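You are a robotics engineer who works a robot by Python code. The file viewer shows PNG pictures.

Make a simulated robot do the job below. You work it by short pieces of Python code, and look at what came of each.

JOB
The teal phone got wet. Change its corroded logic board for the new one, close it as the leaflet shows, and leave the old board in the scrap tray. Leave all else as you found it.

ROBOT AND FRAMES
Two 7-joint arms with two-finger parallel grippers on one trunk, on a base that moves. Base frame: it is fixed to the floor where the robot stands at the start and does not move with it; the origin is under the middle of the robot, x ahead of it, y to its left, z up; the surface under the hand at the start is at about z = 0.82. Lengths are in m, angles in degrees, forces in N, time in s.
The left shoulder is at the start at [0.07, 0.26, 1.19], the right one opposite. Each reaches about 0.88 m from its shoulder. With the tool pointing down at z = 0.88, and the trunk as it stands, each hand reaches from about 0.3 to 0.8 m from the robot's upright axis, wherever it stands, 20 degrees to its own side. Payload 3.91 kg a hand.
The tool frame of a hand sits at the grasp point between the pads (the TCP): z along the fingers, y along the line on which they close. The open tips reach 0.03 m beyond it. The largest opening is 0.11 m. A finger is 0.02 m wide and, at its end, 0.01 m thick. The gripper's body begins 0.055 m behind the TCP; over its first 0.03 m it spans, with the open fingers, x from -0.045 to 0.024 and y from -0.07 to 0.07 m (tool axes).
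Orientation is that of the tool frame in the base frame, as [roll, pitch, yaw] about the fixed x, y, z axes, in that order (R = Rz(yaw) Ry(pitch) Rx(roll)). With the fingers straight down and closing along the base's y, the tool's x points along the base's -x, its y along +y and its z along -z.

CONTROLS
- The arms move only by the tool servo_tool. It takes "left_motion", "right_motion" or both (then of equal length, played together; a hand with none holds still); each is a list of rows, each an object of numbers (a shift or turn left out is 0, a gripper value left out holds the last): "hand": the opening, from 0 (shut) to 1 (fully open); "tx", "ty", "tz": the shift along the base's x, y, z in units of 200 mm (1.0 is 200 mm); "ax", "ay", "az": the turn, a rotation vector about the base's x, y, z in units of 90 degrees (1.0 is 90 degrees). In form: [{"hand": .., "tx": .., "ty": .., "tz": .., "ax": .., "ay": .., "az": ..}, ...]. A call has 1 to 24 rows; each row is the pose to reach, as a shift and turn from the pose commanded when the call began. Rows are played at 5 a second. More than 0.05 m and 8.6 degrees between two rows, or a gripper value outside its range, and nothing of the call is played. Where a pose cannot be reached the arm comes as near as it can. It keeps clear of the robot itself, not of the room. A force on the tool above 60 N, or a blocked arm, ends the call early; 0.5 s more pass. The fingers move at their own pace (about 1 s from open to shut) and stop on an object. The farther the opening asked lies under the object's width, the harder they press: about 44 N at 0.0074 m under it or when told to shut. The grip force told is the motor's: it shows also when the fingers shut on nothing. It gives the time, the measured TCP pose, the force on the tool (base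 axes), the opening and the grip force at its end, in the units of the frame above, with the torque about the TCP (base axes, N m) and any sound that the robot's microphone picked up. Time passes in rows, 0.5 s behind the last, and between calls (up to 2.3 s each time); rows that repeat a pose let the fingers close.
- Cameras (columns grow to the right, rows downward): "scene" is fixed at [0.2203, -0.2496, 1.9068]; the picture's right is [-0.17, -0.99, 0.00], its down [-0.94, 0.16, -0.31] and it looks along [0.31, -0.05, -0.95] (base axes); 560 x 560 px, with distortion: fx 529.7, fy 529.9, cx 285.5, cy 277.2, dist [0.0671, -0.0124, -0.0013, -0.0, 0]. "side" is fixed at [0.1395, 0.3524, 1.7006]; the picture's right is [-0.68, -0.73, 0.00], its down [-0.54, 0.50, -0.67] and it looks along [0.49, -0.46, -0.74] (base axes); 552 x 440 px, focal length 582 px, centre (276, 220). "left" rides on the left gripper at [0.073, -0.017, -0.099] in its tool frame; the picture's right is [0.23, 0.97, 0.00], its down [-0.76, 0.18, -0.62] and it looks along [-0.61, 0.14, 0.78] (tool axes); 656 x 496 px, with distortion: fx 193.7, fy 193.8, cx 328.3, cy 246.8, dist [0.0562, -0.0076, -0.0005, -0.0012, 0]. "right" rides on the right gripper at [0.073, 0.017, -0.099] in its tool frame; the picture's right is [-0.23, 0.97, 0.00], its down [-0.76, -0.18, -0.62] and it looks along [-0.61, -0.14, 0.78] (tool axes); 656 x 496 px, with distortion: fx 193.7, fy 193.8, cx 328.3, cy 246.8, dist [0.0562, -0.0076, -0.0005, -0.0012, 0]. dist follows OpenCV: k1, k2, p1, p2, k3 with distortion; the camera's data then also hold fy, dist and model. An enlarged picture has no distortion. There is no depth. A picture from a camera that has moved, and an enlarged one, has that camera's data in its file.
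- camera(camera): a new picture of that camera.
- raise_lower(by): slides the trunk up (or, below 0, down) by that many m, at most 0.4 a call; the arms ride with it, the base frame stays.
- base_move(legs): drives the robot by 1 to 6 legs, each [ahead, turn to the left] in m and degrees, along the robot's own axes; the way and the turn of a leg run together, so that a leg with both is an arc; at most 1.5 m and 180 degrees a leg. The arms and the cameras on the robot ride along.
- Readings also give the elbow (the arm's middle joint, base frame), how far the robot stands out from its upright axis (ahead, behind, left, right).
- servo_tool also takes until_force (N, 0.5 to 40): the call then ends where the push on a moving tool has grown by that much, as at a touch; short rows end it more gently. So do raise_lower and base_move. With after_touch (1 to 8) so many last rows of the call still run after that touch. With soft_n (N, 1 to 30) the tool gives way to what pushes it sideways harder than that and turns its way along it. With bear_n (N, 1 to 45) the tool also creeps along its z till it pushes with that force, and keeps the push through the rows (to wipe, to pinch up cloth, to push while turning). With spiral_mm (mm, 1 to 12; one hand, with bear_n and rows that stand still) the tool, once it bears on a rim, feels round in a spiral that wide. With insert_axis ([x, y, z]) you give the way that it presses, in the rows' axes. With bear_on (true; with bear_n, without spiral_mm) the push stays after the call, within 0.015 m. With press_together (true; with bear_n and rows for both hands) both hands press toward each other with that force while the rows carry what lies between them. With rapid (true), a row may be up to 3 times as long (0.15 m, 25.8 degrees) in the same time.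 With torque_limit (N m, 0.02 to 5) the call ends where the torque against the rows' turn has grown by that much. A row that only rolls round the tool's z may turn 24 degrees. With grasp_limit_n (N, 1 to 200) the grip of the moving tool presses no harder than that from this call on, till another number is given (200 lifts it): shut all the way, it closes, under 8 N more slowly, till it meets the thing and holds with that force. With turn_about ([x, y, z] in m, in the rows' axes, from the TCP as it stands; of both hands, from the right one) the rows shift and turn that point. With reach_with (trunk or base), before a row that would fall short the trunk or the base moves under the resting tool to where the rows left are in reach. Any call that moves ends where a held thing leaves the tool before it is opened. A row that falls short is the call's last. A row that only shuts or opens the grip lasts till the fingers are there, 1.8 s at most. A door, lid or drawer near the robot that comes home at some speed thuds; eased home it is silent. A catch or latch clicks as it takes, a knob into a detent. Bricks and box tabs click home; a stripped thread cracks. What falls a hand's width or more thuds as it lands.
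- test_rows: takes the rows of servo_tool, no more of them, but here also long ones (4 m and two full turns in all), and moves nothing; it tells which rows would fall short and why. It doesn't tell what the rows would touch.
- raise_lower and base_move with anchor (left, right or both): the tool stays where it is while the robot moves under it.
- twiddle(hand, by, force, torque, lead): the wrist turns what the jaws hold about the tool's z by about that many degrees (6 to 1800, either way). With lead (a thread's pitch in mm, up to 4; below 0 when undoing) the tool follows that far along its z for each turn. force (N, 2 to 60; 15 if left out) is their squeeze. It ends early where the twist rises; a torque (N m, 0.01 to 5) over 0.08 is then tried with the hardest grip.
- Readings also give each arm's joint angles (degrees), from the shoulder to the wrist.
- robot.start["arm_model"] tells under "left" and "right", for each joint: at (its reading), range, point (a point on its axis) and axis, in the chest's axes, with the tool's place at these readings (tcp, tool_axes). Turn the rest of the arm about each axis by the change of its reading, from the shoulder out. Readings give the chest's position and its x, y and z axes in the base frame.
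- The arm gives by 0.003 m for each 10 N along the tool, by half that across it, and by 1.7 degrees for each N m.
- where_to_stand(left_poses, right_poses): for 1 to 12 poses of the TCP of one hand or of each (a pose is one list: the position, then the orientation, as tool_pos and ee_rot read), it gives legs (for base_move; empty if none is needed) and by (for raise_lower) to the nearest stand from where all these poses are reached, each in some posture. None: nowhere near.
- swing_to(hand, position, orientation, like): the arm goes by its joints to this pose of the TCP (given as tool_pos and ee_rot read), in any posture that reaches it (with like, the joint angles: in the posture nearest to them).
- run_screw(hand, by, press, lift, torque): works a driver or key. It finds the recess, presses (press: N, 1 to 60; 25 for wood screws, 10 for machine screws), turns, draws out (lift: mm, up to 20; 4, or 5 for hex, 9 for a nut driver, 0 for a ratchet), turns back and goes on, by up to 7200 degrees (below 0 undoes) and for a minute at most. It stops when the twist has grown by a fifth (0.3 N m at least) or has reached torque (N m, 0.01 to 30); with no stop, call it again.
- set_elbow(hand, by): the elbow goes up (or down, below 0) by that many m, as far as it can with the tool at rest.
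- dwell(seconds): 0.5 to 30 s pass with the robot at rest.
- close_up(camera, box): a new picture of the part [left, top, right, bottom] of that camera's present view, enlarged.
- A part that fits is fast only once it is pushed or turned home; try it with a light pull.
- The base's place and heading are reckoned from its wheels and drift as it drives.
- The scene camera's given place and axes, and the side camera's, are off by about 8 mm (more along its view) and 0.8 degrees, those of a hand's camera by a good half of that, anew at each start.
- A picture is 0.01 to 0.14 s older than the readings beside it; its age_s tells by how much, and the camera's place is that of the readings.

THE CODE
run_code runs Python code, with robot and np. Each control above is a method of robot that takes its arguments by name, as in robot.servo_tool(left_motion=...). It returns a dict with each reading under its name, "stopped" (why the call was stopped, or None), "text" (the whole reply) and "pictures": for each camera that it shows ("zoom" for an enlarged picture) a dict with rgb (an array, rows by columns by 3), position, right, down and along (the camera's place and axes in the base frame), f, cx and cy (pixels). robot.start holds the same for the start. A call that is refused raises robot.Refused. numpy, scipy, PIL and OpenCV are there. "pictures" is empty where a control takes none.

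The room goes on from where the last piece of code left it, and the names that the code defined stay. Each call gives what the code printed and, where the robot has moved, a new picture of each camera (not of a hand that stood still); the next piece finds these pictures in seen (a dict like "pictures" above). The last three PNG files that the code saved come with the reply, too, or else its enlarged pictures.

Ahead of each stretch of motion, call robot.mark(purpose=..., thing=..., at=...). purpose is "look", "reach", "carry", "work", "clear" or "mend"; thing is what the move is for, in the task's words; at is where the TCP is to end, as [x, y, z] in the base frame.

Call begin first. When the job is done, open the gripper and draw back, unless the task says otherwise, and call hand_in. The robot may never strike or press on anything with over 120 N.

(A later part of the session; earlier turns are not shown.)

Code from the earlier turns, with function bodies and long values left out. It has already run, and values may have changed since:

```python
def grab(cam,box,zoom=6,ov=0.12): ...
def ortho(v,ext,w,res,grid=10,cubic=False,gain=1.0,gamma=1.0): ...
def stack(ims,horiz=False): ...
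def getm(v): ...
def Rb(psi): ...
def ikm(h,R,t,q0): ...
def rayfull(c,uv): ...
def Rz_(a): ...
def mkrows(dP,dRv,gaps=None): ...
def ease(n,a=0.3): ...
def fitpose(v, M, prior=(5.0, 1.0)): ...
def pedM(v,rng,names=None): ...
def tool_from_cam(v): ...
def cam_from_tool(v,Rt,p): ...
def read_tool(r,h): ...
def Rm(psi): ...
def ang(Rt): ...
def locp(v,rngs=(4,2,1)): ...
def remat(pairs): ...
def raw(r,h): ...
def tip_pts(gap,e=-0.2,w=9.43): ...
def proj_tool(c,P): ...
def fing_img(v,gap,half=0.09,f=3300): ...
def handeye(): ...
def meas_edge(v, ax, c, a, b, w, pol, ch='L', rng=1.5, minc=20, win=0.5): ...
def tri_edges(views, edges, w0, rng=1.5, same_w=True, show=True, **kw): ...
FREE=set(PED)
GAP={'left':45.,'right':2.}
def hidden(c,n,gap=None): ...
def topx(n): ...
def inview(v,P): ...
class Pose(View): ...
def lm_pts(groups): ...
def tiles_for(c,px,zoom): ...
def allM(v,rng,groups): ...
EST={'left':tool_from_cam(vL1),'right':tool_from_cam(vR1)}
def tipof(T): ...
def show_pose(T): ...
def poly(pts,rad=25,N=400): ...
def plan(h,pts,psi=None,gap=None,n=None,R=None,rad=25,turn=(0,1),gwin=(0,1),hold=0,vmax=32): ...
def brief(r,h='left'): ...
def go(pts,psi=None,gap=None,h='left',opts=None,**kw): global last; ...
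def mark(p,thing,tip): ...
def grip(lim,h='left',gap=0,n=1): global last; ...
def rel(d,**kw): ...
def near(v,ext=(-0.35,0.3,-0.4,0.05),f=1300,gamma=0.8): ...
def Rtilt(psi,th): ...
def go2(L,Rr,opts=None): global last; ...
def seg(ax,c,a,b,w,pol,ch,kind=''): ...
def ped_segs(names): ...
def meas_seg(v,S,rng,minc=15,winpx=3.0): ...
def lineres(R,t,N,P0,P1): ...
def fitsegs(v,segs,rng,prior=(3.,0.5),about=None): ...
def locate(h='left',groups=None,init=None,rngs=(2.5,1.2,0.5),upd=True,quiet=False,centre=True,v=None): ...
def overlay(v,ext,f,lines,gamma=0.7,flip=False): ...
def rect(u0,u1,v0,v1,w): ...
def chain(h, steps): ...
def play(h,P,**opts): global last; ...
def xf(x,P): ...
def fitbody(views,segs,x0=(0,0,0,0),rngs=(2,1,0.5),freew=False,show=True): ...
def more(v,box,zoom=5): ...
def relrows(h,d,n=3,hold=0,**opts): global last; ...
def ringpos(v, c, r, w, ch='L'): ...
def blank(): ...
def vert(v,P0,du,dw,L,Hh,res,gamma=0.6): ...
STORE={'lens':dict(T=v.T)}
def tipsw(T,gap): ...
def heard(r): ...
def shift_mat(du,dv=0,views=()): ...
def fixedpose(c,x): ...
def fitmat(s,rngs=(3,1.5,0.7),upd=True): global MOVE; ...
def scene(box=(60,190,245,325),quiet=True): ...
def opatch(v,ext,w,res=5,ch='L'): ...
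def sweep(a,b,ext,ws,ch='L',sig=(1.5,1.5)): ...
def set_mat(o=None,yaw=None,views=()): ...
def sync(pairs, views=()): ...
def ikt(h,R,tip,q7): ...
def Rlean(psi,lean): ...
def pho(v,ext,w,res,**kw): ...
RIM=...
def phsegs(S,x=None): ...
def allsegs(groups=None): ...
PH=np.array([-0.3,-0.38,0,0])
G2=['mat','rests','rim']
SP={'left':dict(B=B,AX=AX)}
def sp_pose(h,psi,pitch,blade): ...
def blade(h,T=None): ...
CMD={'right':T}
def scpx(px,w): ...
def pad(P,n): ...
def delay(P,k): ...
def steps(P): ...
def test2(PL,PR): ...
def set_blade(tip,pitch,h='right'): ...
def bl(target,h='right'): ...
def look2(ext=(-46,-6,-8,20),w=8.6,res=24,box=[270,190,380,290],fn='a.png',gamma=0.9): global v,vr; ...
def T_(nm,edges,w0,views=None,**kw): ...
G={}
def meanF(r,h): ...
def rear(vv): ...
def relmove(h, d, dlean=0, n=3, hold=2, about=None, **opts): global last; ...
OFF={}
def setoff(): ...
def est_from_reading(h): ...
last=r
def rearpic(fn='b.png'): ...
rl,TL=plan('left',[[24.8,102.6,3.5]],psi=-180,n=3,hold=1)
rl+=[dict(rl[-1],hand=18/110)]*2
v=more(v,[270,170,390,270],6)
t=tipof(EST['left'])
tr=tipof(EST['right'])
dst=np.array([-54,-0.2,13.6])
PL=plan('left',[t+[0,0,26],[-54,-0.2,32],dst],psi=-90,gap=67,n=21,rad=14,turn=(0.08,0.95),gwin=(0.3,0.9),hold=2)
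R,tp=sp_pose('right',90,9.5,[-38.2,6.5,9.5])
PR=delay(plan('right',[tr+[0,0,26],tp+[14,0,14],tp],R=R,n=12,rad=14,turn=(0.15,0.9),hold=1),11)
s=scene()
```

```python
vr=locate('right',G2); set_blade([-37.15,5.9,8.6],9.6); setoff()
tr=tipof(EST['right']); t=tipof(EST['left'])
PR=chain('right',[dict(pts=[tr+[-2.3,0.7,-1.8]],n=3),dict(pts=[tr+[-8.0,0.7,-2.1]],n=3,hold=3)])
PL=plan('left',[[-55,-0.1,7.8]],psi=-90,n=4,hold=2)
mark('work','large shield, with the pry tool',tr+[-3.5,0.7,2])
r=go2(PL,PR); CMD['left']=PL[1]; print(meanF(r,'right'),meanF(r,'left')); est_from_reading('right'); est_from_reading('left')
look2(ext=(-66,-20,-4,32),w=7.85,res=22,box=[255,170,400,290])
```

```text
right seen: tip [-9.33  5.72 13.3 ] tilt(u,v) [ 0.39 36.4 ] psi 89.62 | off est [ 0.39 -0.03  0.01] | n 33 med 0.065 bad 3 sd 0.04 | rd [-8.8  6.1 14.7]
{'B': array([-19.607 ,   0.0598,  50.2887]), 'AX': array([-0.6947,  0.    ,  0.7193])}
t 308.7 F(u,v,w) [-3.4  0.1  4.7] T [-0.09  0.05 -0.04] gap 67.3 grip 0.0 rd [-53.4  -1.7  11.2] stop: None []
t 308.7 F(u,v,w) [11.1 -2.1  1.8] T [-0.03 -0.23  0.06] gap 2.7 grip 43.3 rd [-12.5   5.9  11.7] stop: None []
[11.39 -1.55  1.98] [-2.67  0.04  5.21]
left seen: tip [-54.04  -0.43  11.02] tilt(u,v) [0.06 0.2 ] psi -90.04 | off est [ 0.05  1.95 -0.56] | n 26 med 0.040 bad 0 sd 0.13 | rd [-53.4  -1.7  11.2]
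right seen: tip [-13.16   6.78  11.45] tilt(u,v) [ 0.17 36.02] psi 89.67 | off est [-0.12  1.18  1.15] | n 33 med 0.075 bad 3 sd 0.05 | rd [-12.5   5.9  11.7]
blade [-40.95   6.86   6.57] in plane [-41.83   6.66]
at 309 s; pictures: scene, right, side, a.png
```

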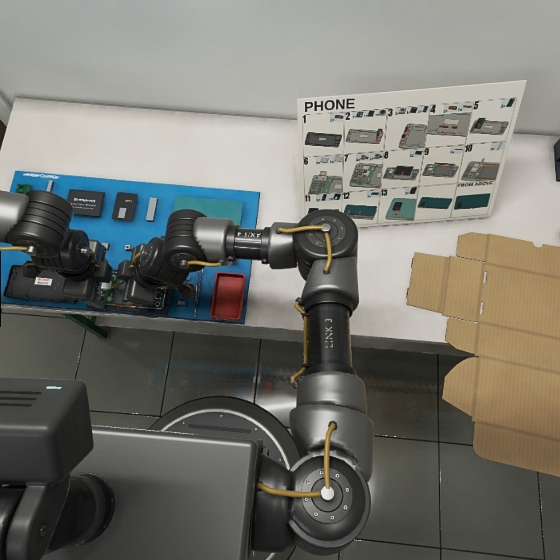

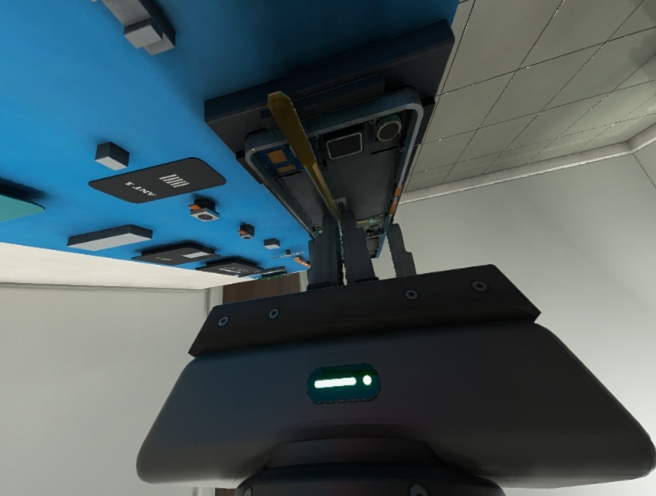

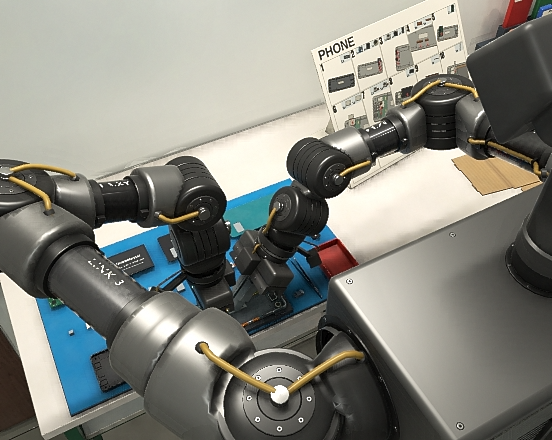

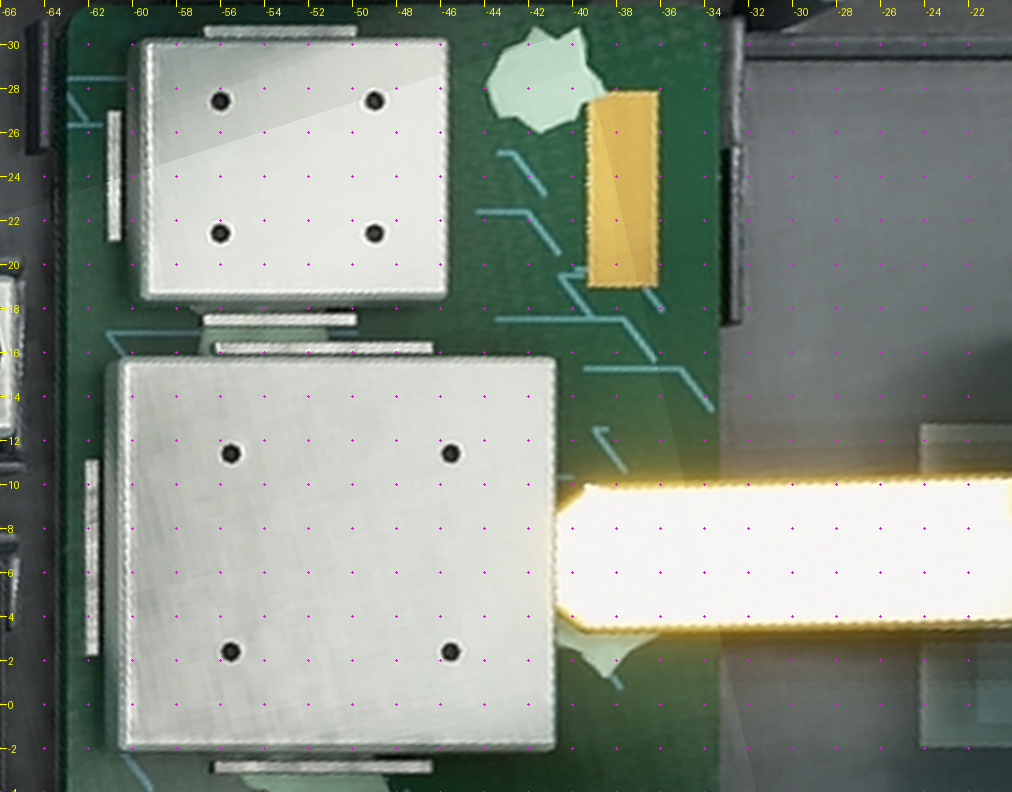

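```python
setoff()
r=relmove('right',[1.5,0,4.0],n=4,hold=2)
look2(ext=(-66,-20,-4,32),w=7.85,res=22,box=[255,170,400,290]); w_=rearpic()
```

```text
t 310.0 F(u,v,w) [-0.2  0.7 -0.5] T [-0.01  0.01 -0.03] gap 2.7 grip 44.5 rd [-17.8   7.7  15.8] stop: None ['heard: pop']
meanF [-0.2  -0.11  0.53]
left seen: tip [-54.07  -0.43  11.01] tilt(u,v) [ 0.07 -0.03] psi -90.00 | off est [-0.03  0.   -0.01] | n 26 med 0.036 bad 0 sd 0.13 | rd [-53.4  -1.7  11.2]
right seen: tip [-17.52   7.12  15.75] tilt(u,v) [ 0.25 36.64] psi 89.65 | off est [ 0.97 -1.38  0.12] | n 32 med 0.056 bad 2 sd 0.05 | rd [-17.8   7.7  15.8]
blade [-45.36   7.24  11.18] in plane [-43.09   7.79]
at 310 s; pictures: scene, right, side, a.png, b.png
```

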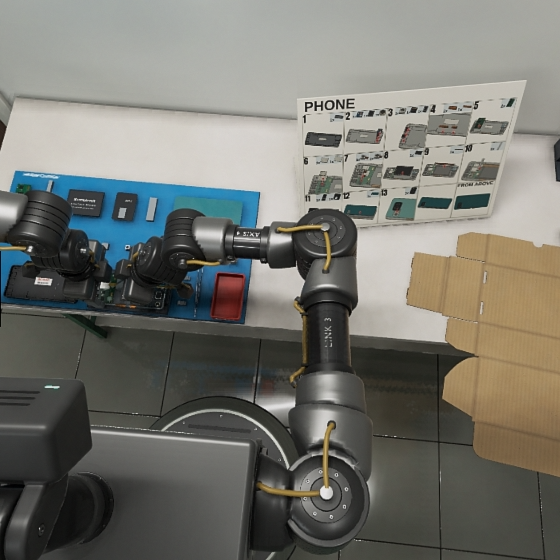

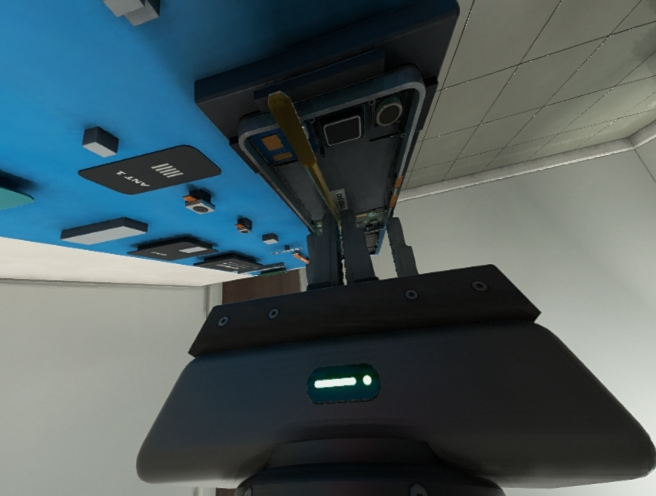

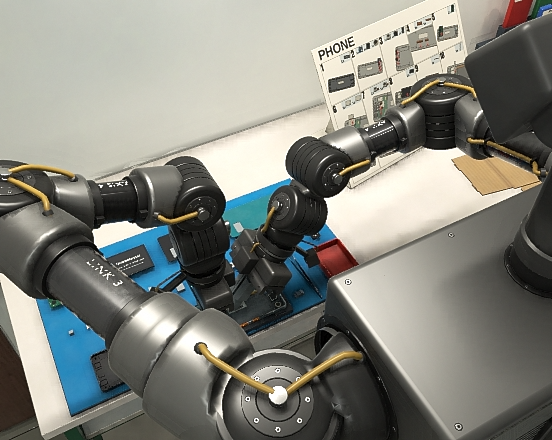

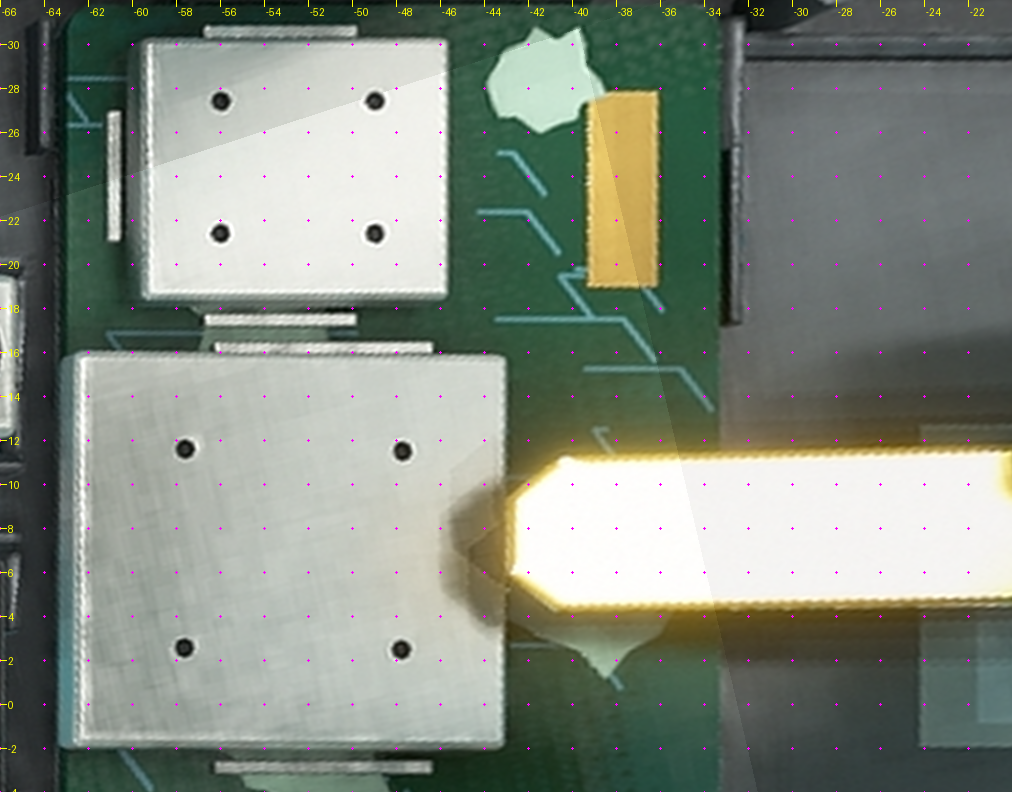

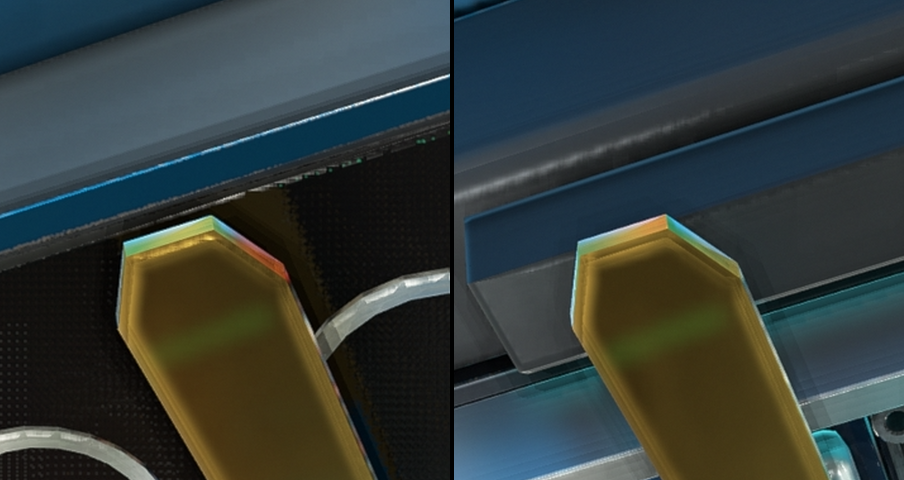

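```python
import inspect
print(SP,GAP,PH,show_pose(EST['left']),show_pose(EST['right']),OFF)
print(STORE.keys(),G)
look2(ext=(-80,-20,-38,38),w=7.9,res=14,box=[270,190,380,290])
ortho(vr,(-80,-20,-38,38),7.9,14,cubic=True,gamma=0.9,grid=5).save('b.png')
from PIL import Image
r=robot.camera(camera='side'); Image.fromarray(r['pictures']['side']['rgb']).resize((1104,880)).save('c.png')
```

```text
{'left': {'B': array([-26.392 ,   0.    ,  57.8999]), 'AX': array([-0.7018,  0.    ,  0.7124])}, 'right': {'B': array([-19.607 ,   0.0598,  50.2887]), 'AX': array([-0.6947,  0.    ,  0.7193])}} {'left': 67.3, 'right': 2.7} [-0.7913 -0.06   -0.1068 -0.    ] tip [-54.07  -0.43  11.01] tilt(u,v) [ 0.07 -0.03] psi -90.00 tip [-17.52   7.12  15.75] tilt(u,v) [ 0.25 36.64] psi 89.65 {'left': (array([[ 1.    , -0.0033, -0.0034],
       [ 0.0033,  1.    , -0.0006],
       [ 0.0034,  0.0006,  1.    ]]), array([-0.7386,  1.3009, -0.2125])), 'right': (array([[ 1.    , -0.0025, -0.0003],
       [ 0.0025,  1.    ,  0.0007],
       [ 0.0003, -0.0007,  1.    ]]), array([-0.6318,  0.851 , -0.2201]))}
dict_keys(['lens', 'back', 'lcov_pick', 'lcov', 'ucov_pick', 'ucov', 'brk', 'flex', 'bat', 'camS', 'camL']) {'shS': ([np.float64(-58.544460988889895), np.float64(-44.95196967304073), np.float64(18.291290480792707), np.float64(29.88936288313436)], np.float64(8.012221497046237)), 'shL': ([np.float64(-59.56018761766661), np.float64(-40.01854891759318), np.float64(-2.0948706362736442), np.float64(15.436834926544169)], np.float64(7.758217938769511)), 'camL': ([np.float64(-58.33553961317547), np.float64(-46.96918822851848), np.float64(-17.819621543905868), np.float64(-29.314165713105844)], np.float64(10.669926451927006)), 'camS': ([np.float64(-56.852568364744904), np.float64(-48.47747625297534), np.float64(-5.828618670099316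), np.float64(-13.975107937407047)], np.float64(10.306393523094156)), 'plugM': ([np.float64(-38.163415385327355), np.float64(-33.43112487440999), np.float64(18.201259799410185), np.float64(28.9612935844509)], np.float64(7.819770024275119)), 'plugB': ([np.float64(-37.71689287146096), np.float64(-32.94818198069642), np.float64(-17.32416895243512), np.float64(-7.548976433324643)], np.float64(7.693491358430245)), 'plugS': ([np.float64(52.85229157378003), np.float64(57.63676441091632), np.float64(18.22441945487056), np.float64(29.02169060638228)], np.float64(7.3562892329653975)), 'board': ([np.float64(-61.260254690286054), np.float64(-31.234950329102695), np.float64(32.06032807910579), np.float64(-33.20242443260274)], np.float64(6.398248846105818)), 'bat': ([np.float64(-29.404451966704553), np.float64(29.14894688493381), np.float64(-29.924905191810744)], np.float64(8.338222034355931))}
left seen: tip [-54.08  -0.43  11.03] tilt(u,v) [ 0.06 -0.03] psi -90.01 | off est [-0.01  0.    0.02] | n 26 med 0.040 bad 0 sd 0.13 | rd [-53.4  -1.7  11.2]
right seen: tip [-17.52   7.12  15.73] tilt(u,v) [ 0.26 36.63] psi 89.64 | off est [-0.   -0.   -0.02] | n 32 med 0.061 bad 3 sd 0.05 | rd [-17.8   7.7  15.8]
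blade [-45.36   7.25  11.15] in plane [-43.14   7.78]
at 310 s; pictures: a.png, b.png, c.png
```

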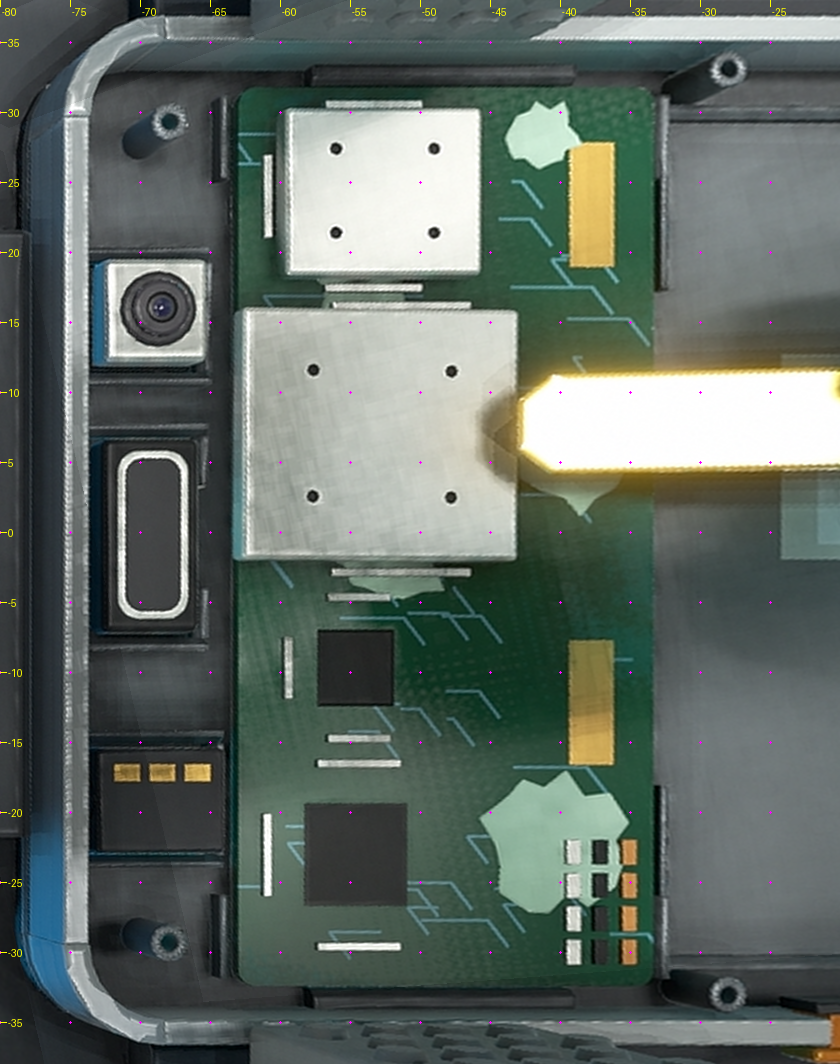

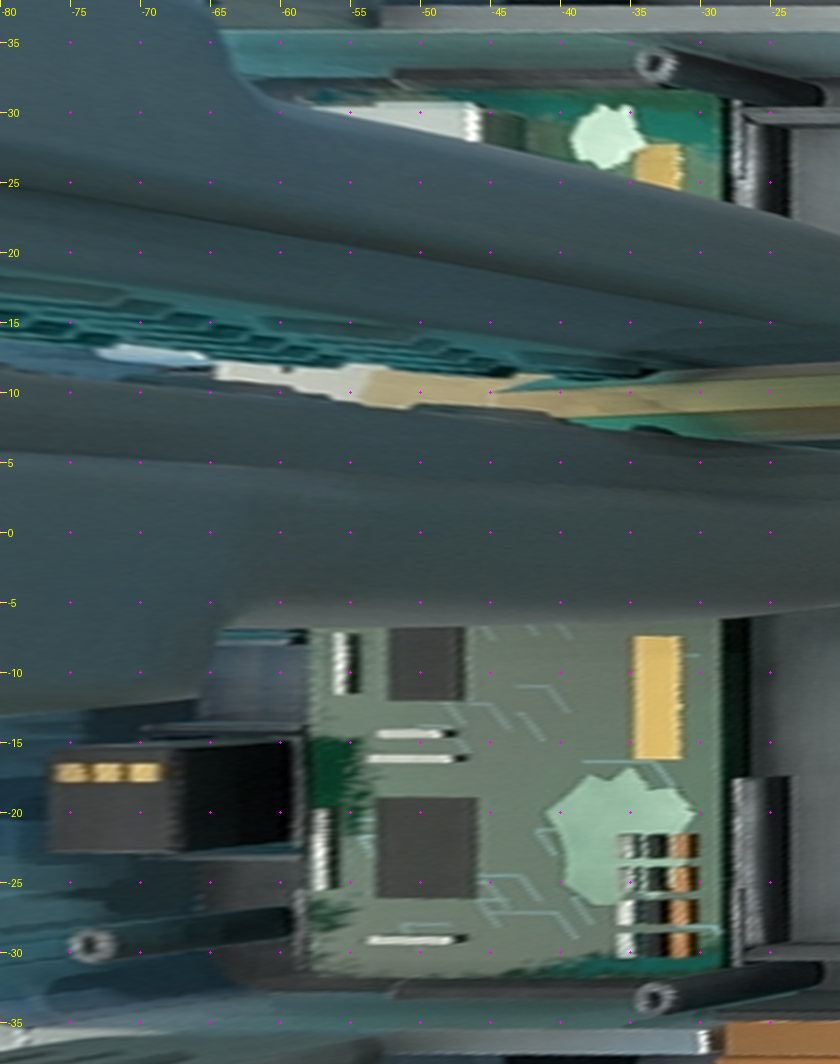

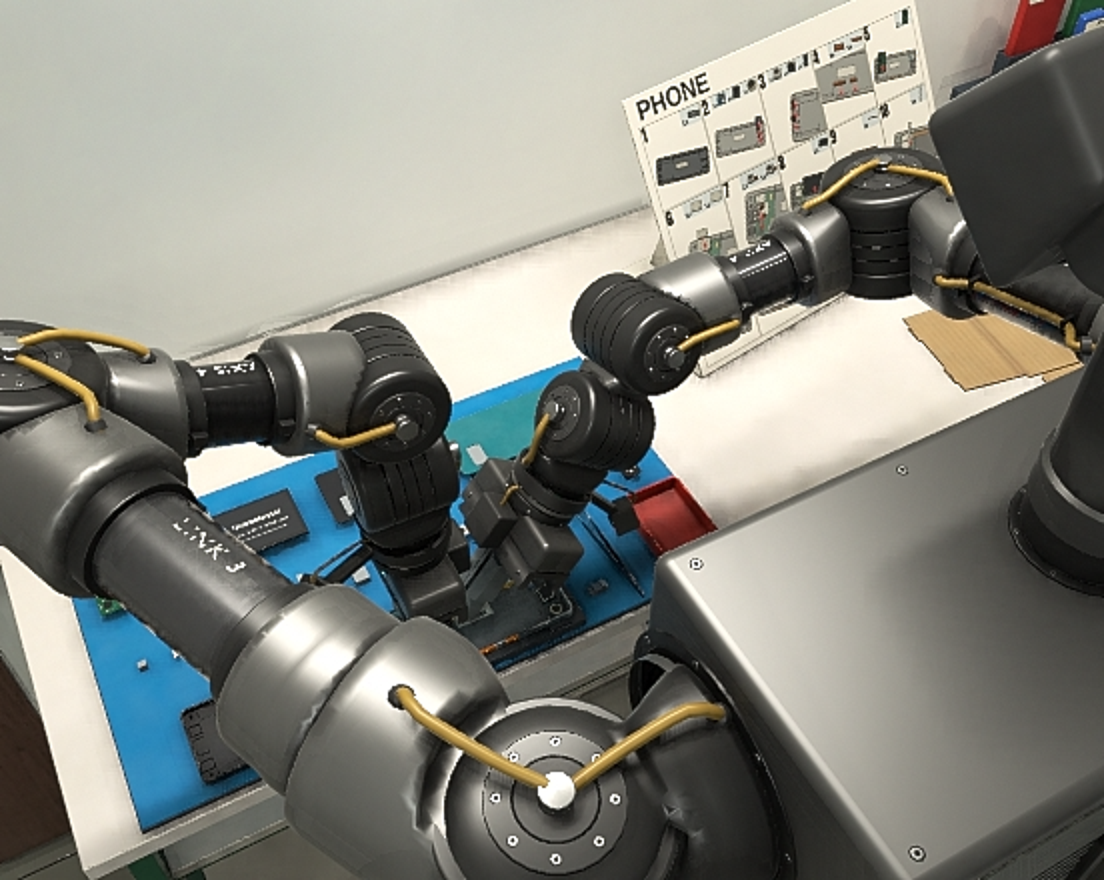

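```python
v2=more(v,[300,150,410,233],6)
v2=more(v2,[250,130,360,213],6)
ortho(v2,(-50,10,10,40),5.9,18,cubic=True,gamma=0.7,grid=5).save('a.png')
ortho(vr,(-50,10,10,40),5.9,18,cubic=True,gamma=0.7,grid=5).save('b.png')
print(getm(v)[1],getm(vr)[1])
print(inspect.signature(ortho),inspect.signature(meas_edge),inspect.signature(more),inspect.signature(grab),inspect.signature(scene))
print(ST if 'ST' in globals() else '', FREE)
```

```text
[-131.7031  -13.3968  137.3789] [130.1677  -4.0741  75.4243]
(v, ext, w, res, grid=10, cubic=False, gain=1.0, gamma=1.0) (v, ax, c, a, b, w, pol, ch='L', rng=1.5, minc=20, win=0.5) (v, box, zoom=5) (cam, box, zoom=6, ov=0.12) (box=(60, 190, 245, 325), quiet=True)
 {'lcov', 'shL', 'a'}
at 310 s; pictures: a.png, b.png
```

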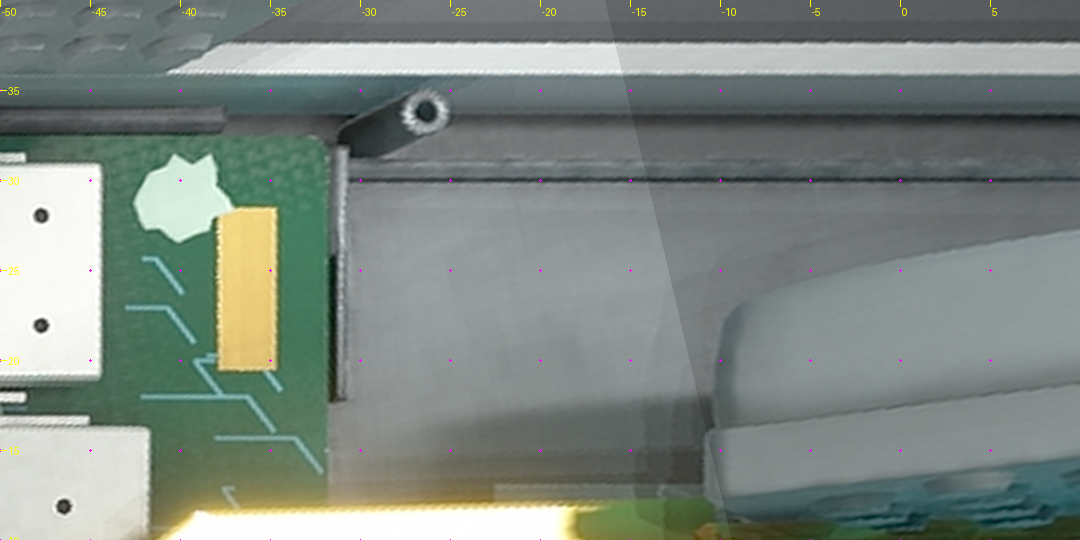

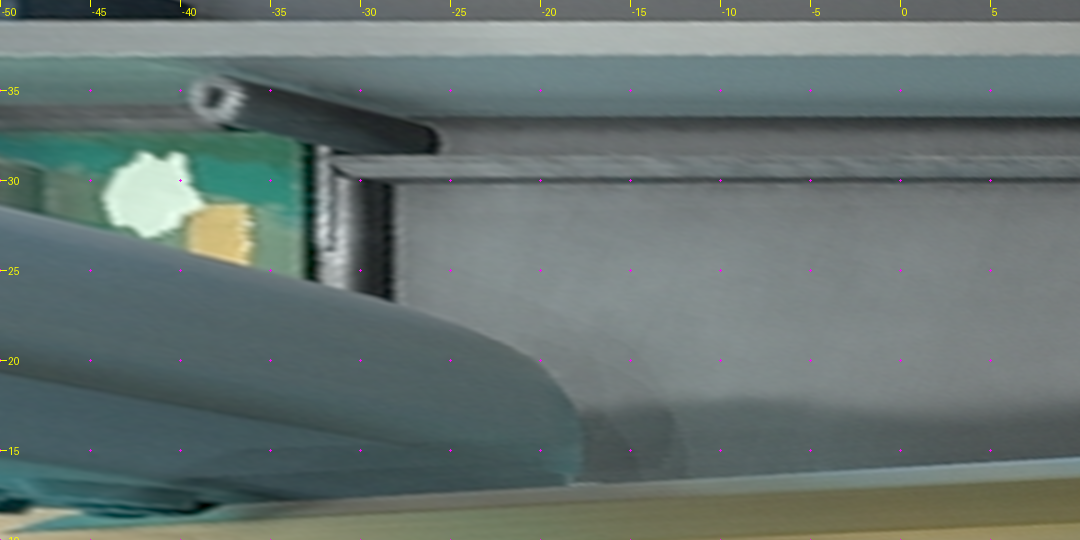

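```python
for psi in (86,94):
    R,t=sp_pose('right',psi,11,(-43.6,21.7,7.4)); print(psi,np.round(t,1),np.round(ang(R),1))
R,t=sp_pose('right',86,11,(-43.6,21.7,7.4))
R2,t2=sp_pose('right',94,11,(-43.6,21.7,7.4))
if t2[1]<t[1]: R,t=R2,t2
PR=plan('right',[t+[0,0,3.5],t],R=R,n=7,rad=3,hold=1)
PL=plan('left',[tipof(EST['left'])+[-6,0,0]],n=4)
test2(PL,PR)
print(last['text'])
```

```text
86 [-16.   19.8  12.8] [ 2.4 34.9 86. ]
94 [-16.   23.7  12.8] [-2.4 34.9 94. ]
(4, np.float64(2.1), np.float64(0.0)) (8, np.float64(2.9), np.float64(0.81)) every row is in reach
time_s: 310.0
left_tool_pos: [0.6219, 0.0601, 0.8765]
left_ee_rot: [179.9, 0.0, 74.5]
left_wrist_force: [-0.9, -0.2, 5.8]
left_mean force: [-0.46, -0.67, 5.33]
left_ft_torque: [-0.01, 0.07, 0.01]
left_finger_gap: 0.0673
left_gripper_force: 0.1
left_joint angles: [95.3, 29.0, -112.8, 123.2, -70.4, -7.0, 91.8]
left_elbow: [0.6776, 0.2712, 1.2245]
right_tool_pos: [0.6165, 0.0061, 0.8752]
right_ee_rot: [179.9, 36.6, -105.9]
right_wrist_force: [0.7, 0.0, -0.5]
right_mean force: [-0.05, 0.22, 0.53]
right_ft_torque: [0.01, 0.01, -0.03]
right_finger_gap: 0.0027
right_gripper_force: 44.5
right_joint angles: [76.5, 2.6, -95.8, 97.5, -47.6, -14.7, 85.8]
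right_elbow: [0.5218, -0.3767, 1.1171]
right joints allow a turn about the tool's z of: [100.0, -180.0]
trunk travel left (down, up): [-0.714, 0.226]
robot x, y, heading: [0.171, -0.0215, -15.4]
stands out: [0.502, 0.284, 0.492, 0.324]
chest position: [0.1673, -0.0234, 1.2036]
chest axes: [[0.9643, -0.2648, 0.0002], [0.2648, 0.9643, 0.0003], [-0.0003, -0.0002, 1.0]]
heard: pop
at 310 s; pictures: scene, side
```

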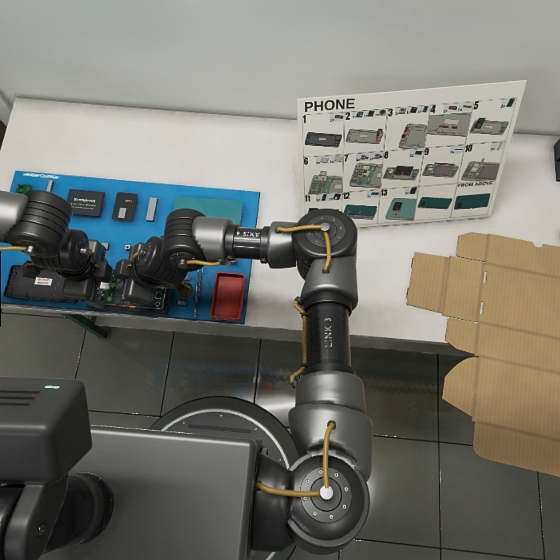

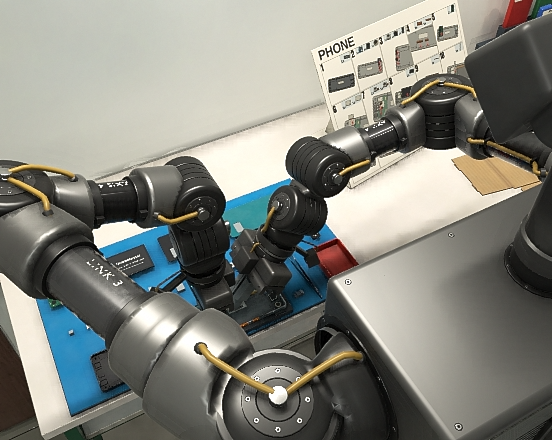

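```python
mark('reach','small shield, with the pry tool',t)
PL=plan('left',[tipof(EST['left'])+[-6,0,-0.0]],n=4)
r=go2(PL,PR); print(meanF(r,'left'),meanF(r,'right'))
look2(ext=(-64,-24,8,36),w=6.4,res=24,box=[300,200,410,283])
```

```text
t 311.7 F(u,v,w) [3.3 0.2 5.6] T [-0.02 -0.11  0.02] gap 67.3 grip 0.1 rd [-58.6   0.5  11.9] stop: None []
t 311.7 F(u,v,w) [-0.7 -0.2 -0.4] T [0.04 0.01 0.02] gap 2.7 grip 44.0 rd [-14.6  20.4  13.3] stop: None []
None None
left seen: tip [-59.3    0.51  10.94] tilt(u,v) [0.12 0.13] psi -90.03 | off est [ 0.78  0.93 -0.08] | n 22 med 0.030 bad 0 sd 0.13 | rd [-58.6   0.5  11.9]
right seen: tip [-15.65  20.6   12.95] tilt(u,v) [ 2.29 34.71] psi 85.70 | off est [0.31 0.78 0.17] | n 34 med 0.064 bad 1 sd 0.04 | rd [-14.6  20.4  13.3]
blade [-43.27  22.5    7.47] in plane [-42.5   22.79]
at 312 s; pictures: scene, right, left, side, a.png
```

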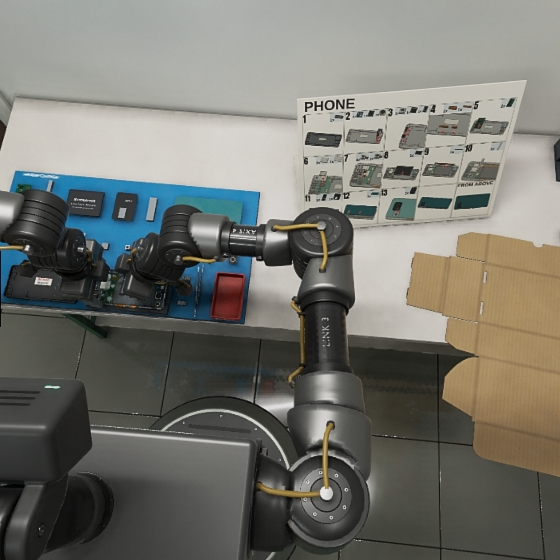

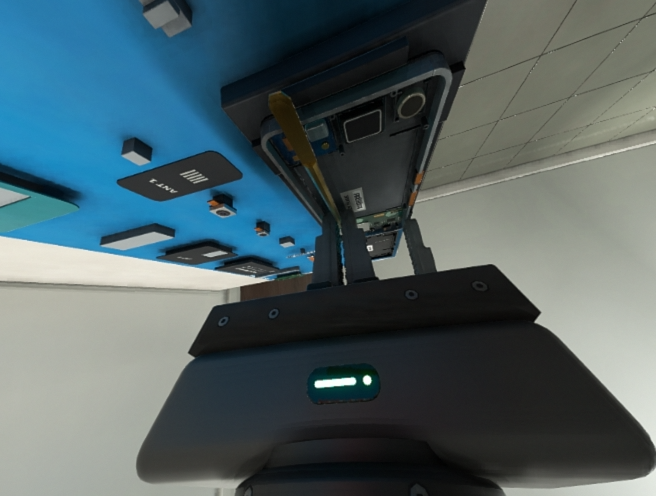

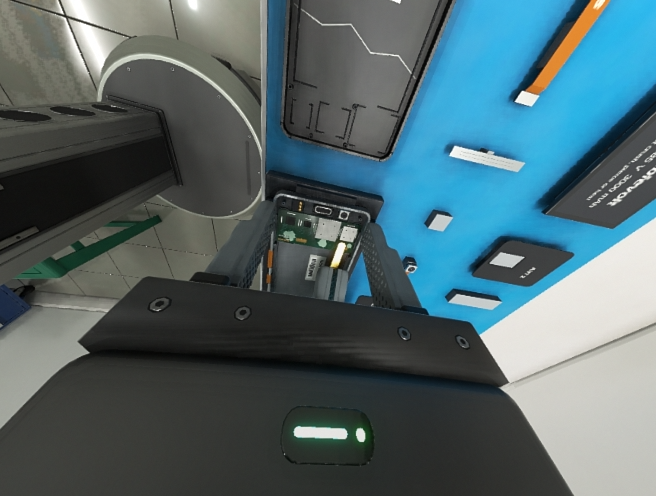

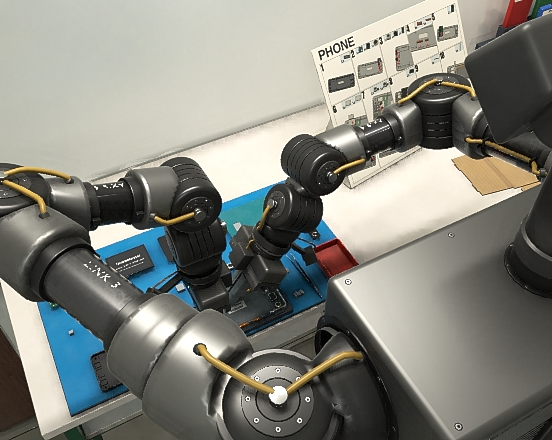

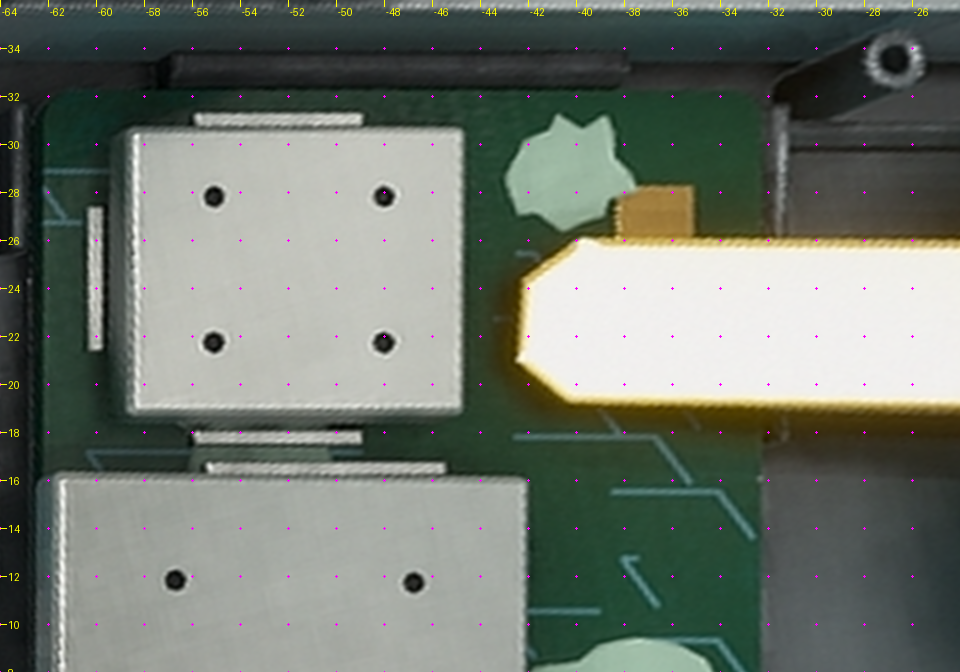

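```python
setoff()
t0=tipof(EST['right'])
mark('work','small shield, pry loose',t0+[-6,0,3])
P=chain('right',[dict(pts=[t0+[-1.2,0,-0.7],t0+[-6.3,0.2,-0.75]],n=5,rad=1,hold=1),dict(pts=[t0+[-6.0,0.2,3.2]],n=5,hold=2)])
r=play('right',P); est_from_reading('right'); est_from_reading('left'); print(meanF(r,'right'),meanF(r,'left'),heard(r))
look2(ext=(-68,-28,8,36),w=8.0,res=24,box=[300,200,410,283])
```

```text
t 314.4 F(u,v,w) [1.1 0.2 0.2] T [-0.02 -0.02  0.02] gap 2.7 grip 43.9 rd [-19.6  20.1  17.2] stop: None []
[-0.06 -0.28  0.29] [ 2.17 -0.09  5.32] []
left seen: tip [-59.59   0.48  10.97] tilt(u,v) [0.08 0.19] psi -90.00 | off est [-0.05  0.02  0.02] | n 23 med 0.020 bad 0 sd 0.13 | rd [-58.9   0.4  11.9]
right seen: tip [-21.52  19.9   16.3 ] tilt(u,v) [ 2.26 34.73] psi 85.78 | off est [-0.84 -0.35 -0.58] | n 33 med 0.052 bad 1 sd 0.03 | rd [-19.6  20.1  17.2]
blade [-49.14  21.76  10.83] in plane [-47.19  22.53]
at 314 s; pictures: scene, right, side, a.png
```

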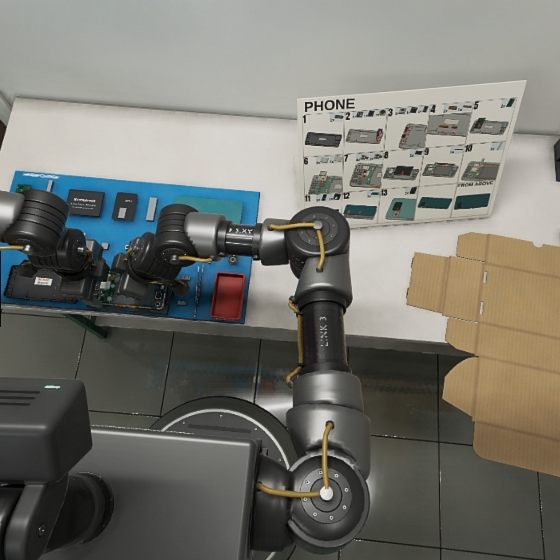

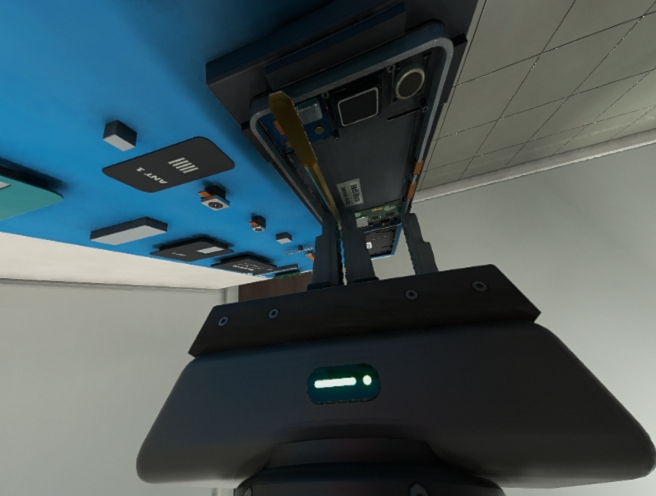

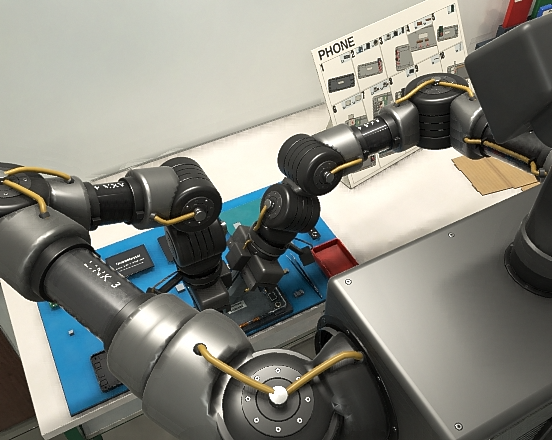

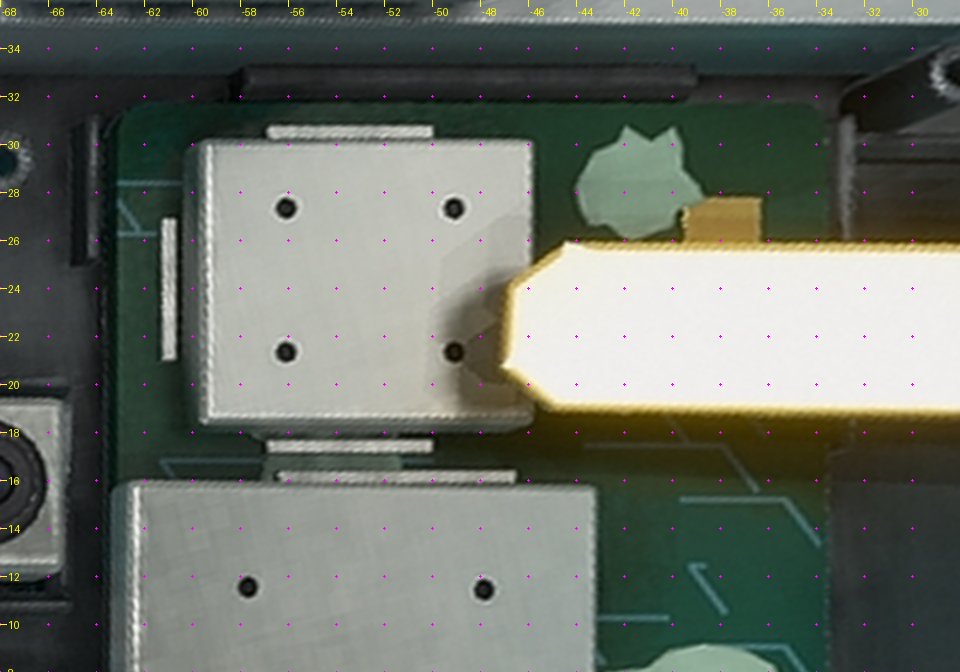

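```python
setoff()
t1=bl((-44.2,23.0,6.75))
mark('mend','small shield, set the blade again',t1)
P=plan('right',[bl((-44.0,23,10.0)),t1],n=5,rad=2,hold=1)
r=play('right',P); est_from_reading('right'); print(meanF(r,'right'))
look2(ext=(-56,-36,14,32),w=6.4,res=40,box=[300,200,410,283])
```

```text
t 315.7 F(u,v,w) [0.4 0.1 0.3] T [ 0.    0.   -0.02] gap 2.7 grip 44.2 rd [-16.5  20.7  12.2] stop: None []
None
left seen: tip [-59.57   0.46  10.9 ] tilt(u,v) [0.12 0.27] psi -90.01 | off est [ 0.02 -0.02 -0.07] | n 23 med 0.019 bad 0 sd 0.12 | rd [-58.9   0.4  11.9]
right seen: tip [-16.9   20.82  12.  ] tilt(u,v) [ 2.28 34.73] psi 85.69 | off est [1.49 0.3  0.7 ] | n 32 med 0.065 bad 0 sd 0.04 | rd [-16.5  20.7  12.2]
blade [-44.51  22.72   6.53] in plane [-44.42  22.76]
at 316 s; pictures: scene, right, side, a.png
```

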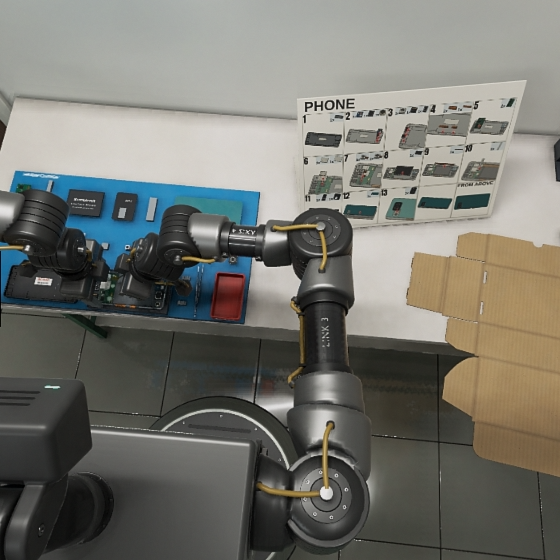

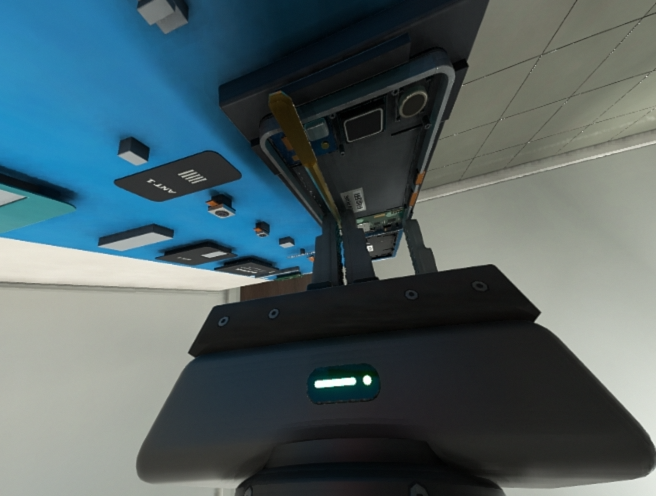

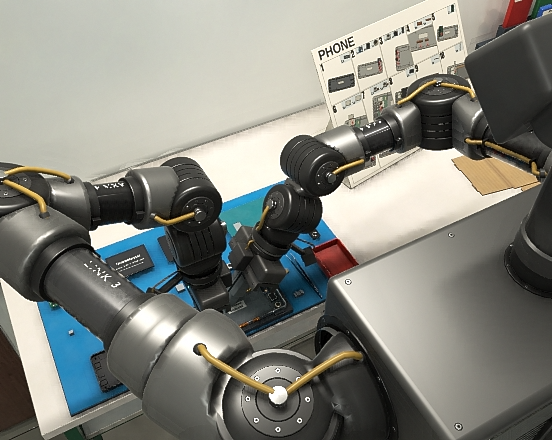

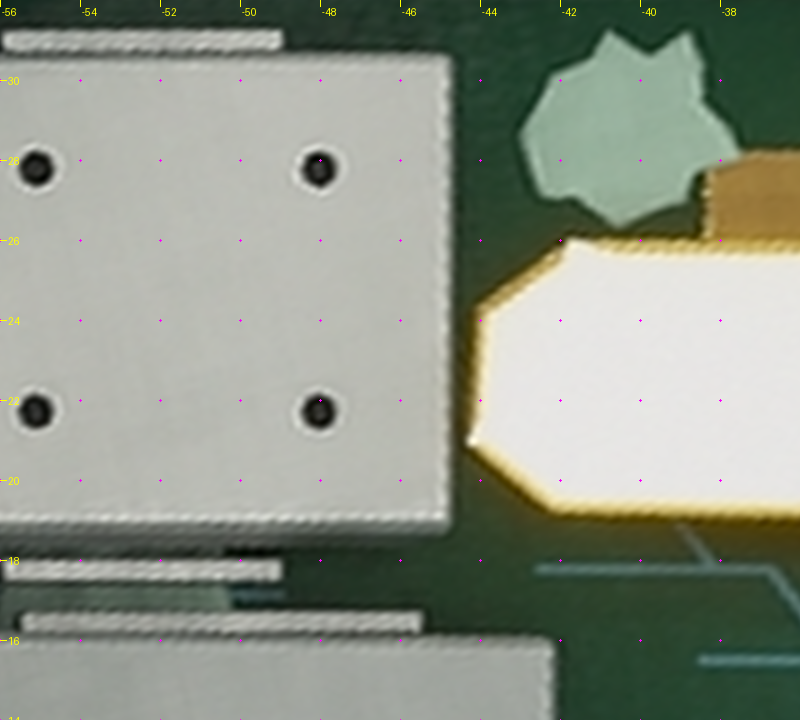

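```python
setoff()
mark('work','small shield, pry loose',tipof(EST['right'])+[-2,0,3])
r=relmove('right',(-6.0,0.3,-0.1),n=4,hold=2); est_from_reading('left'); print(meanF(r,'left'),heard(r))
look2(ext=(-56,-36,14,32),w=6.4,res=40,box=[300,200,410,283])
```

```text
t 317.0 F(u,v,w) [ 6.9 -1.4  1.4] T [-0.05 -0.15  0.03] gap 2.7 grip 43.9 rd [-19.   22.1  12.5] stop: None []
meanF [ 7.62 -1.78  1.52]
[-0.47  0.52  4.87] []
left seen: tip [-59.57   0.48  10.9 ] tilt(u,v) [0.13 0.45] psi -89.99 | off est [-0.04 -0.02  0.01] | n 23 med 0.016 bad 0 sd 0.12 | rd [-58.8   0.4  11.9]
right seen: tip [-18.27  21.5   12.22] tilt(u,v) [ 2.15 34.22] psi 85.86 | off est [ 1.19 -0.73 -0.03] | n 33 med 0.055 bad 0 sd 0.04 | rd [-19.   22.1  12.5]
blade [-45.84  23.32   6.5 ] in plane [-45.77  23.35]
at 317 s; pictures: scene, side, a.png
```

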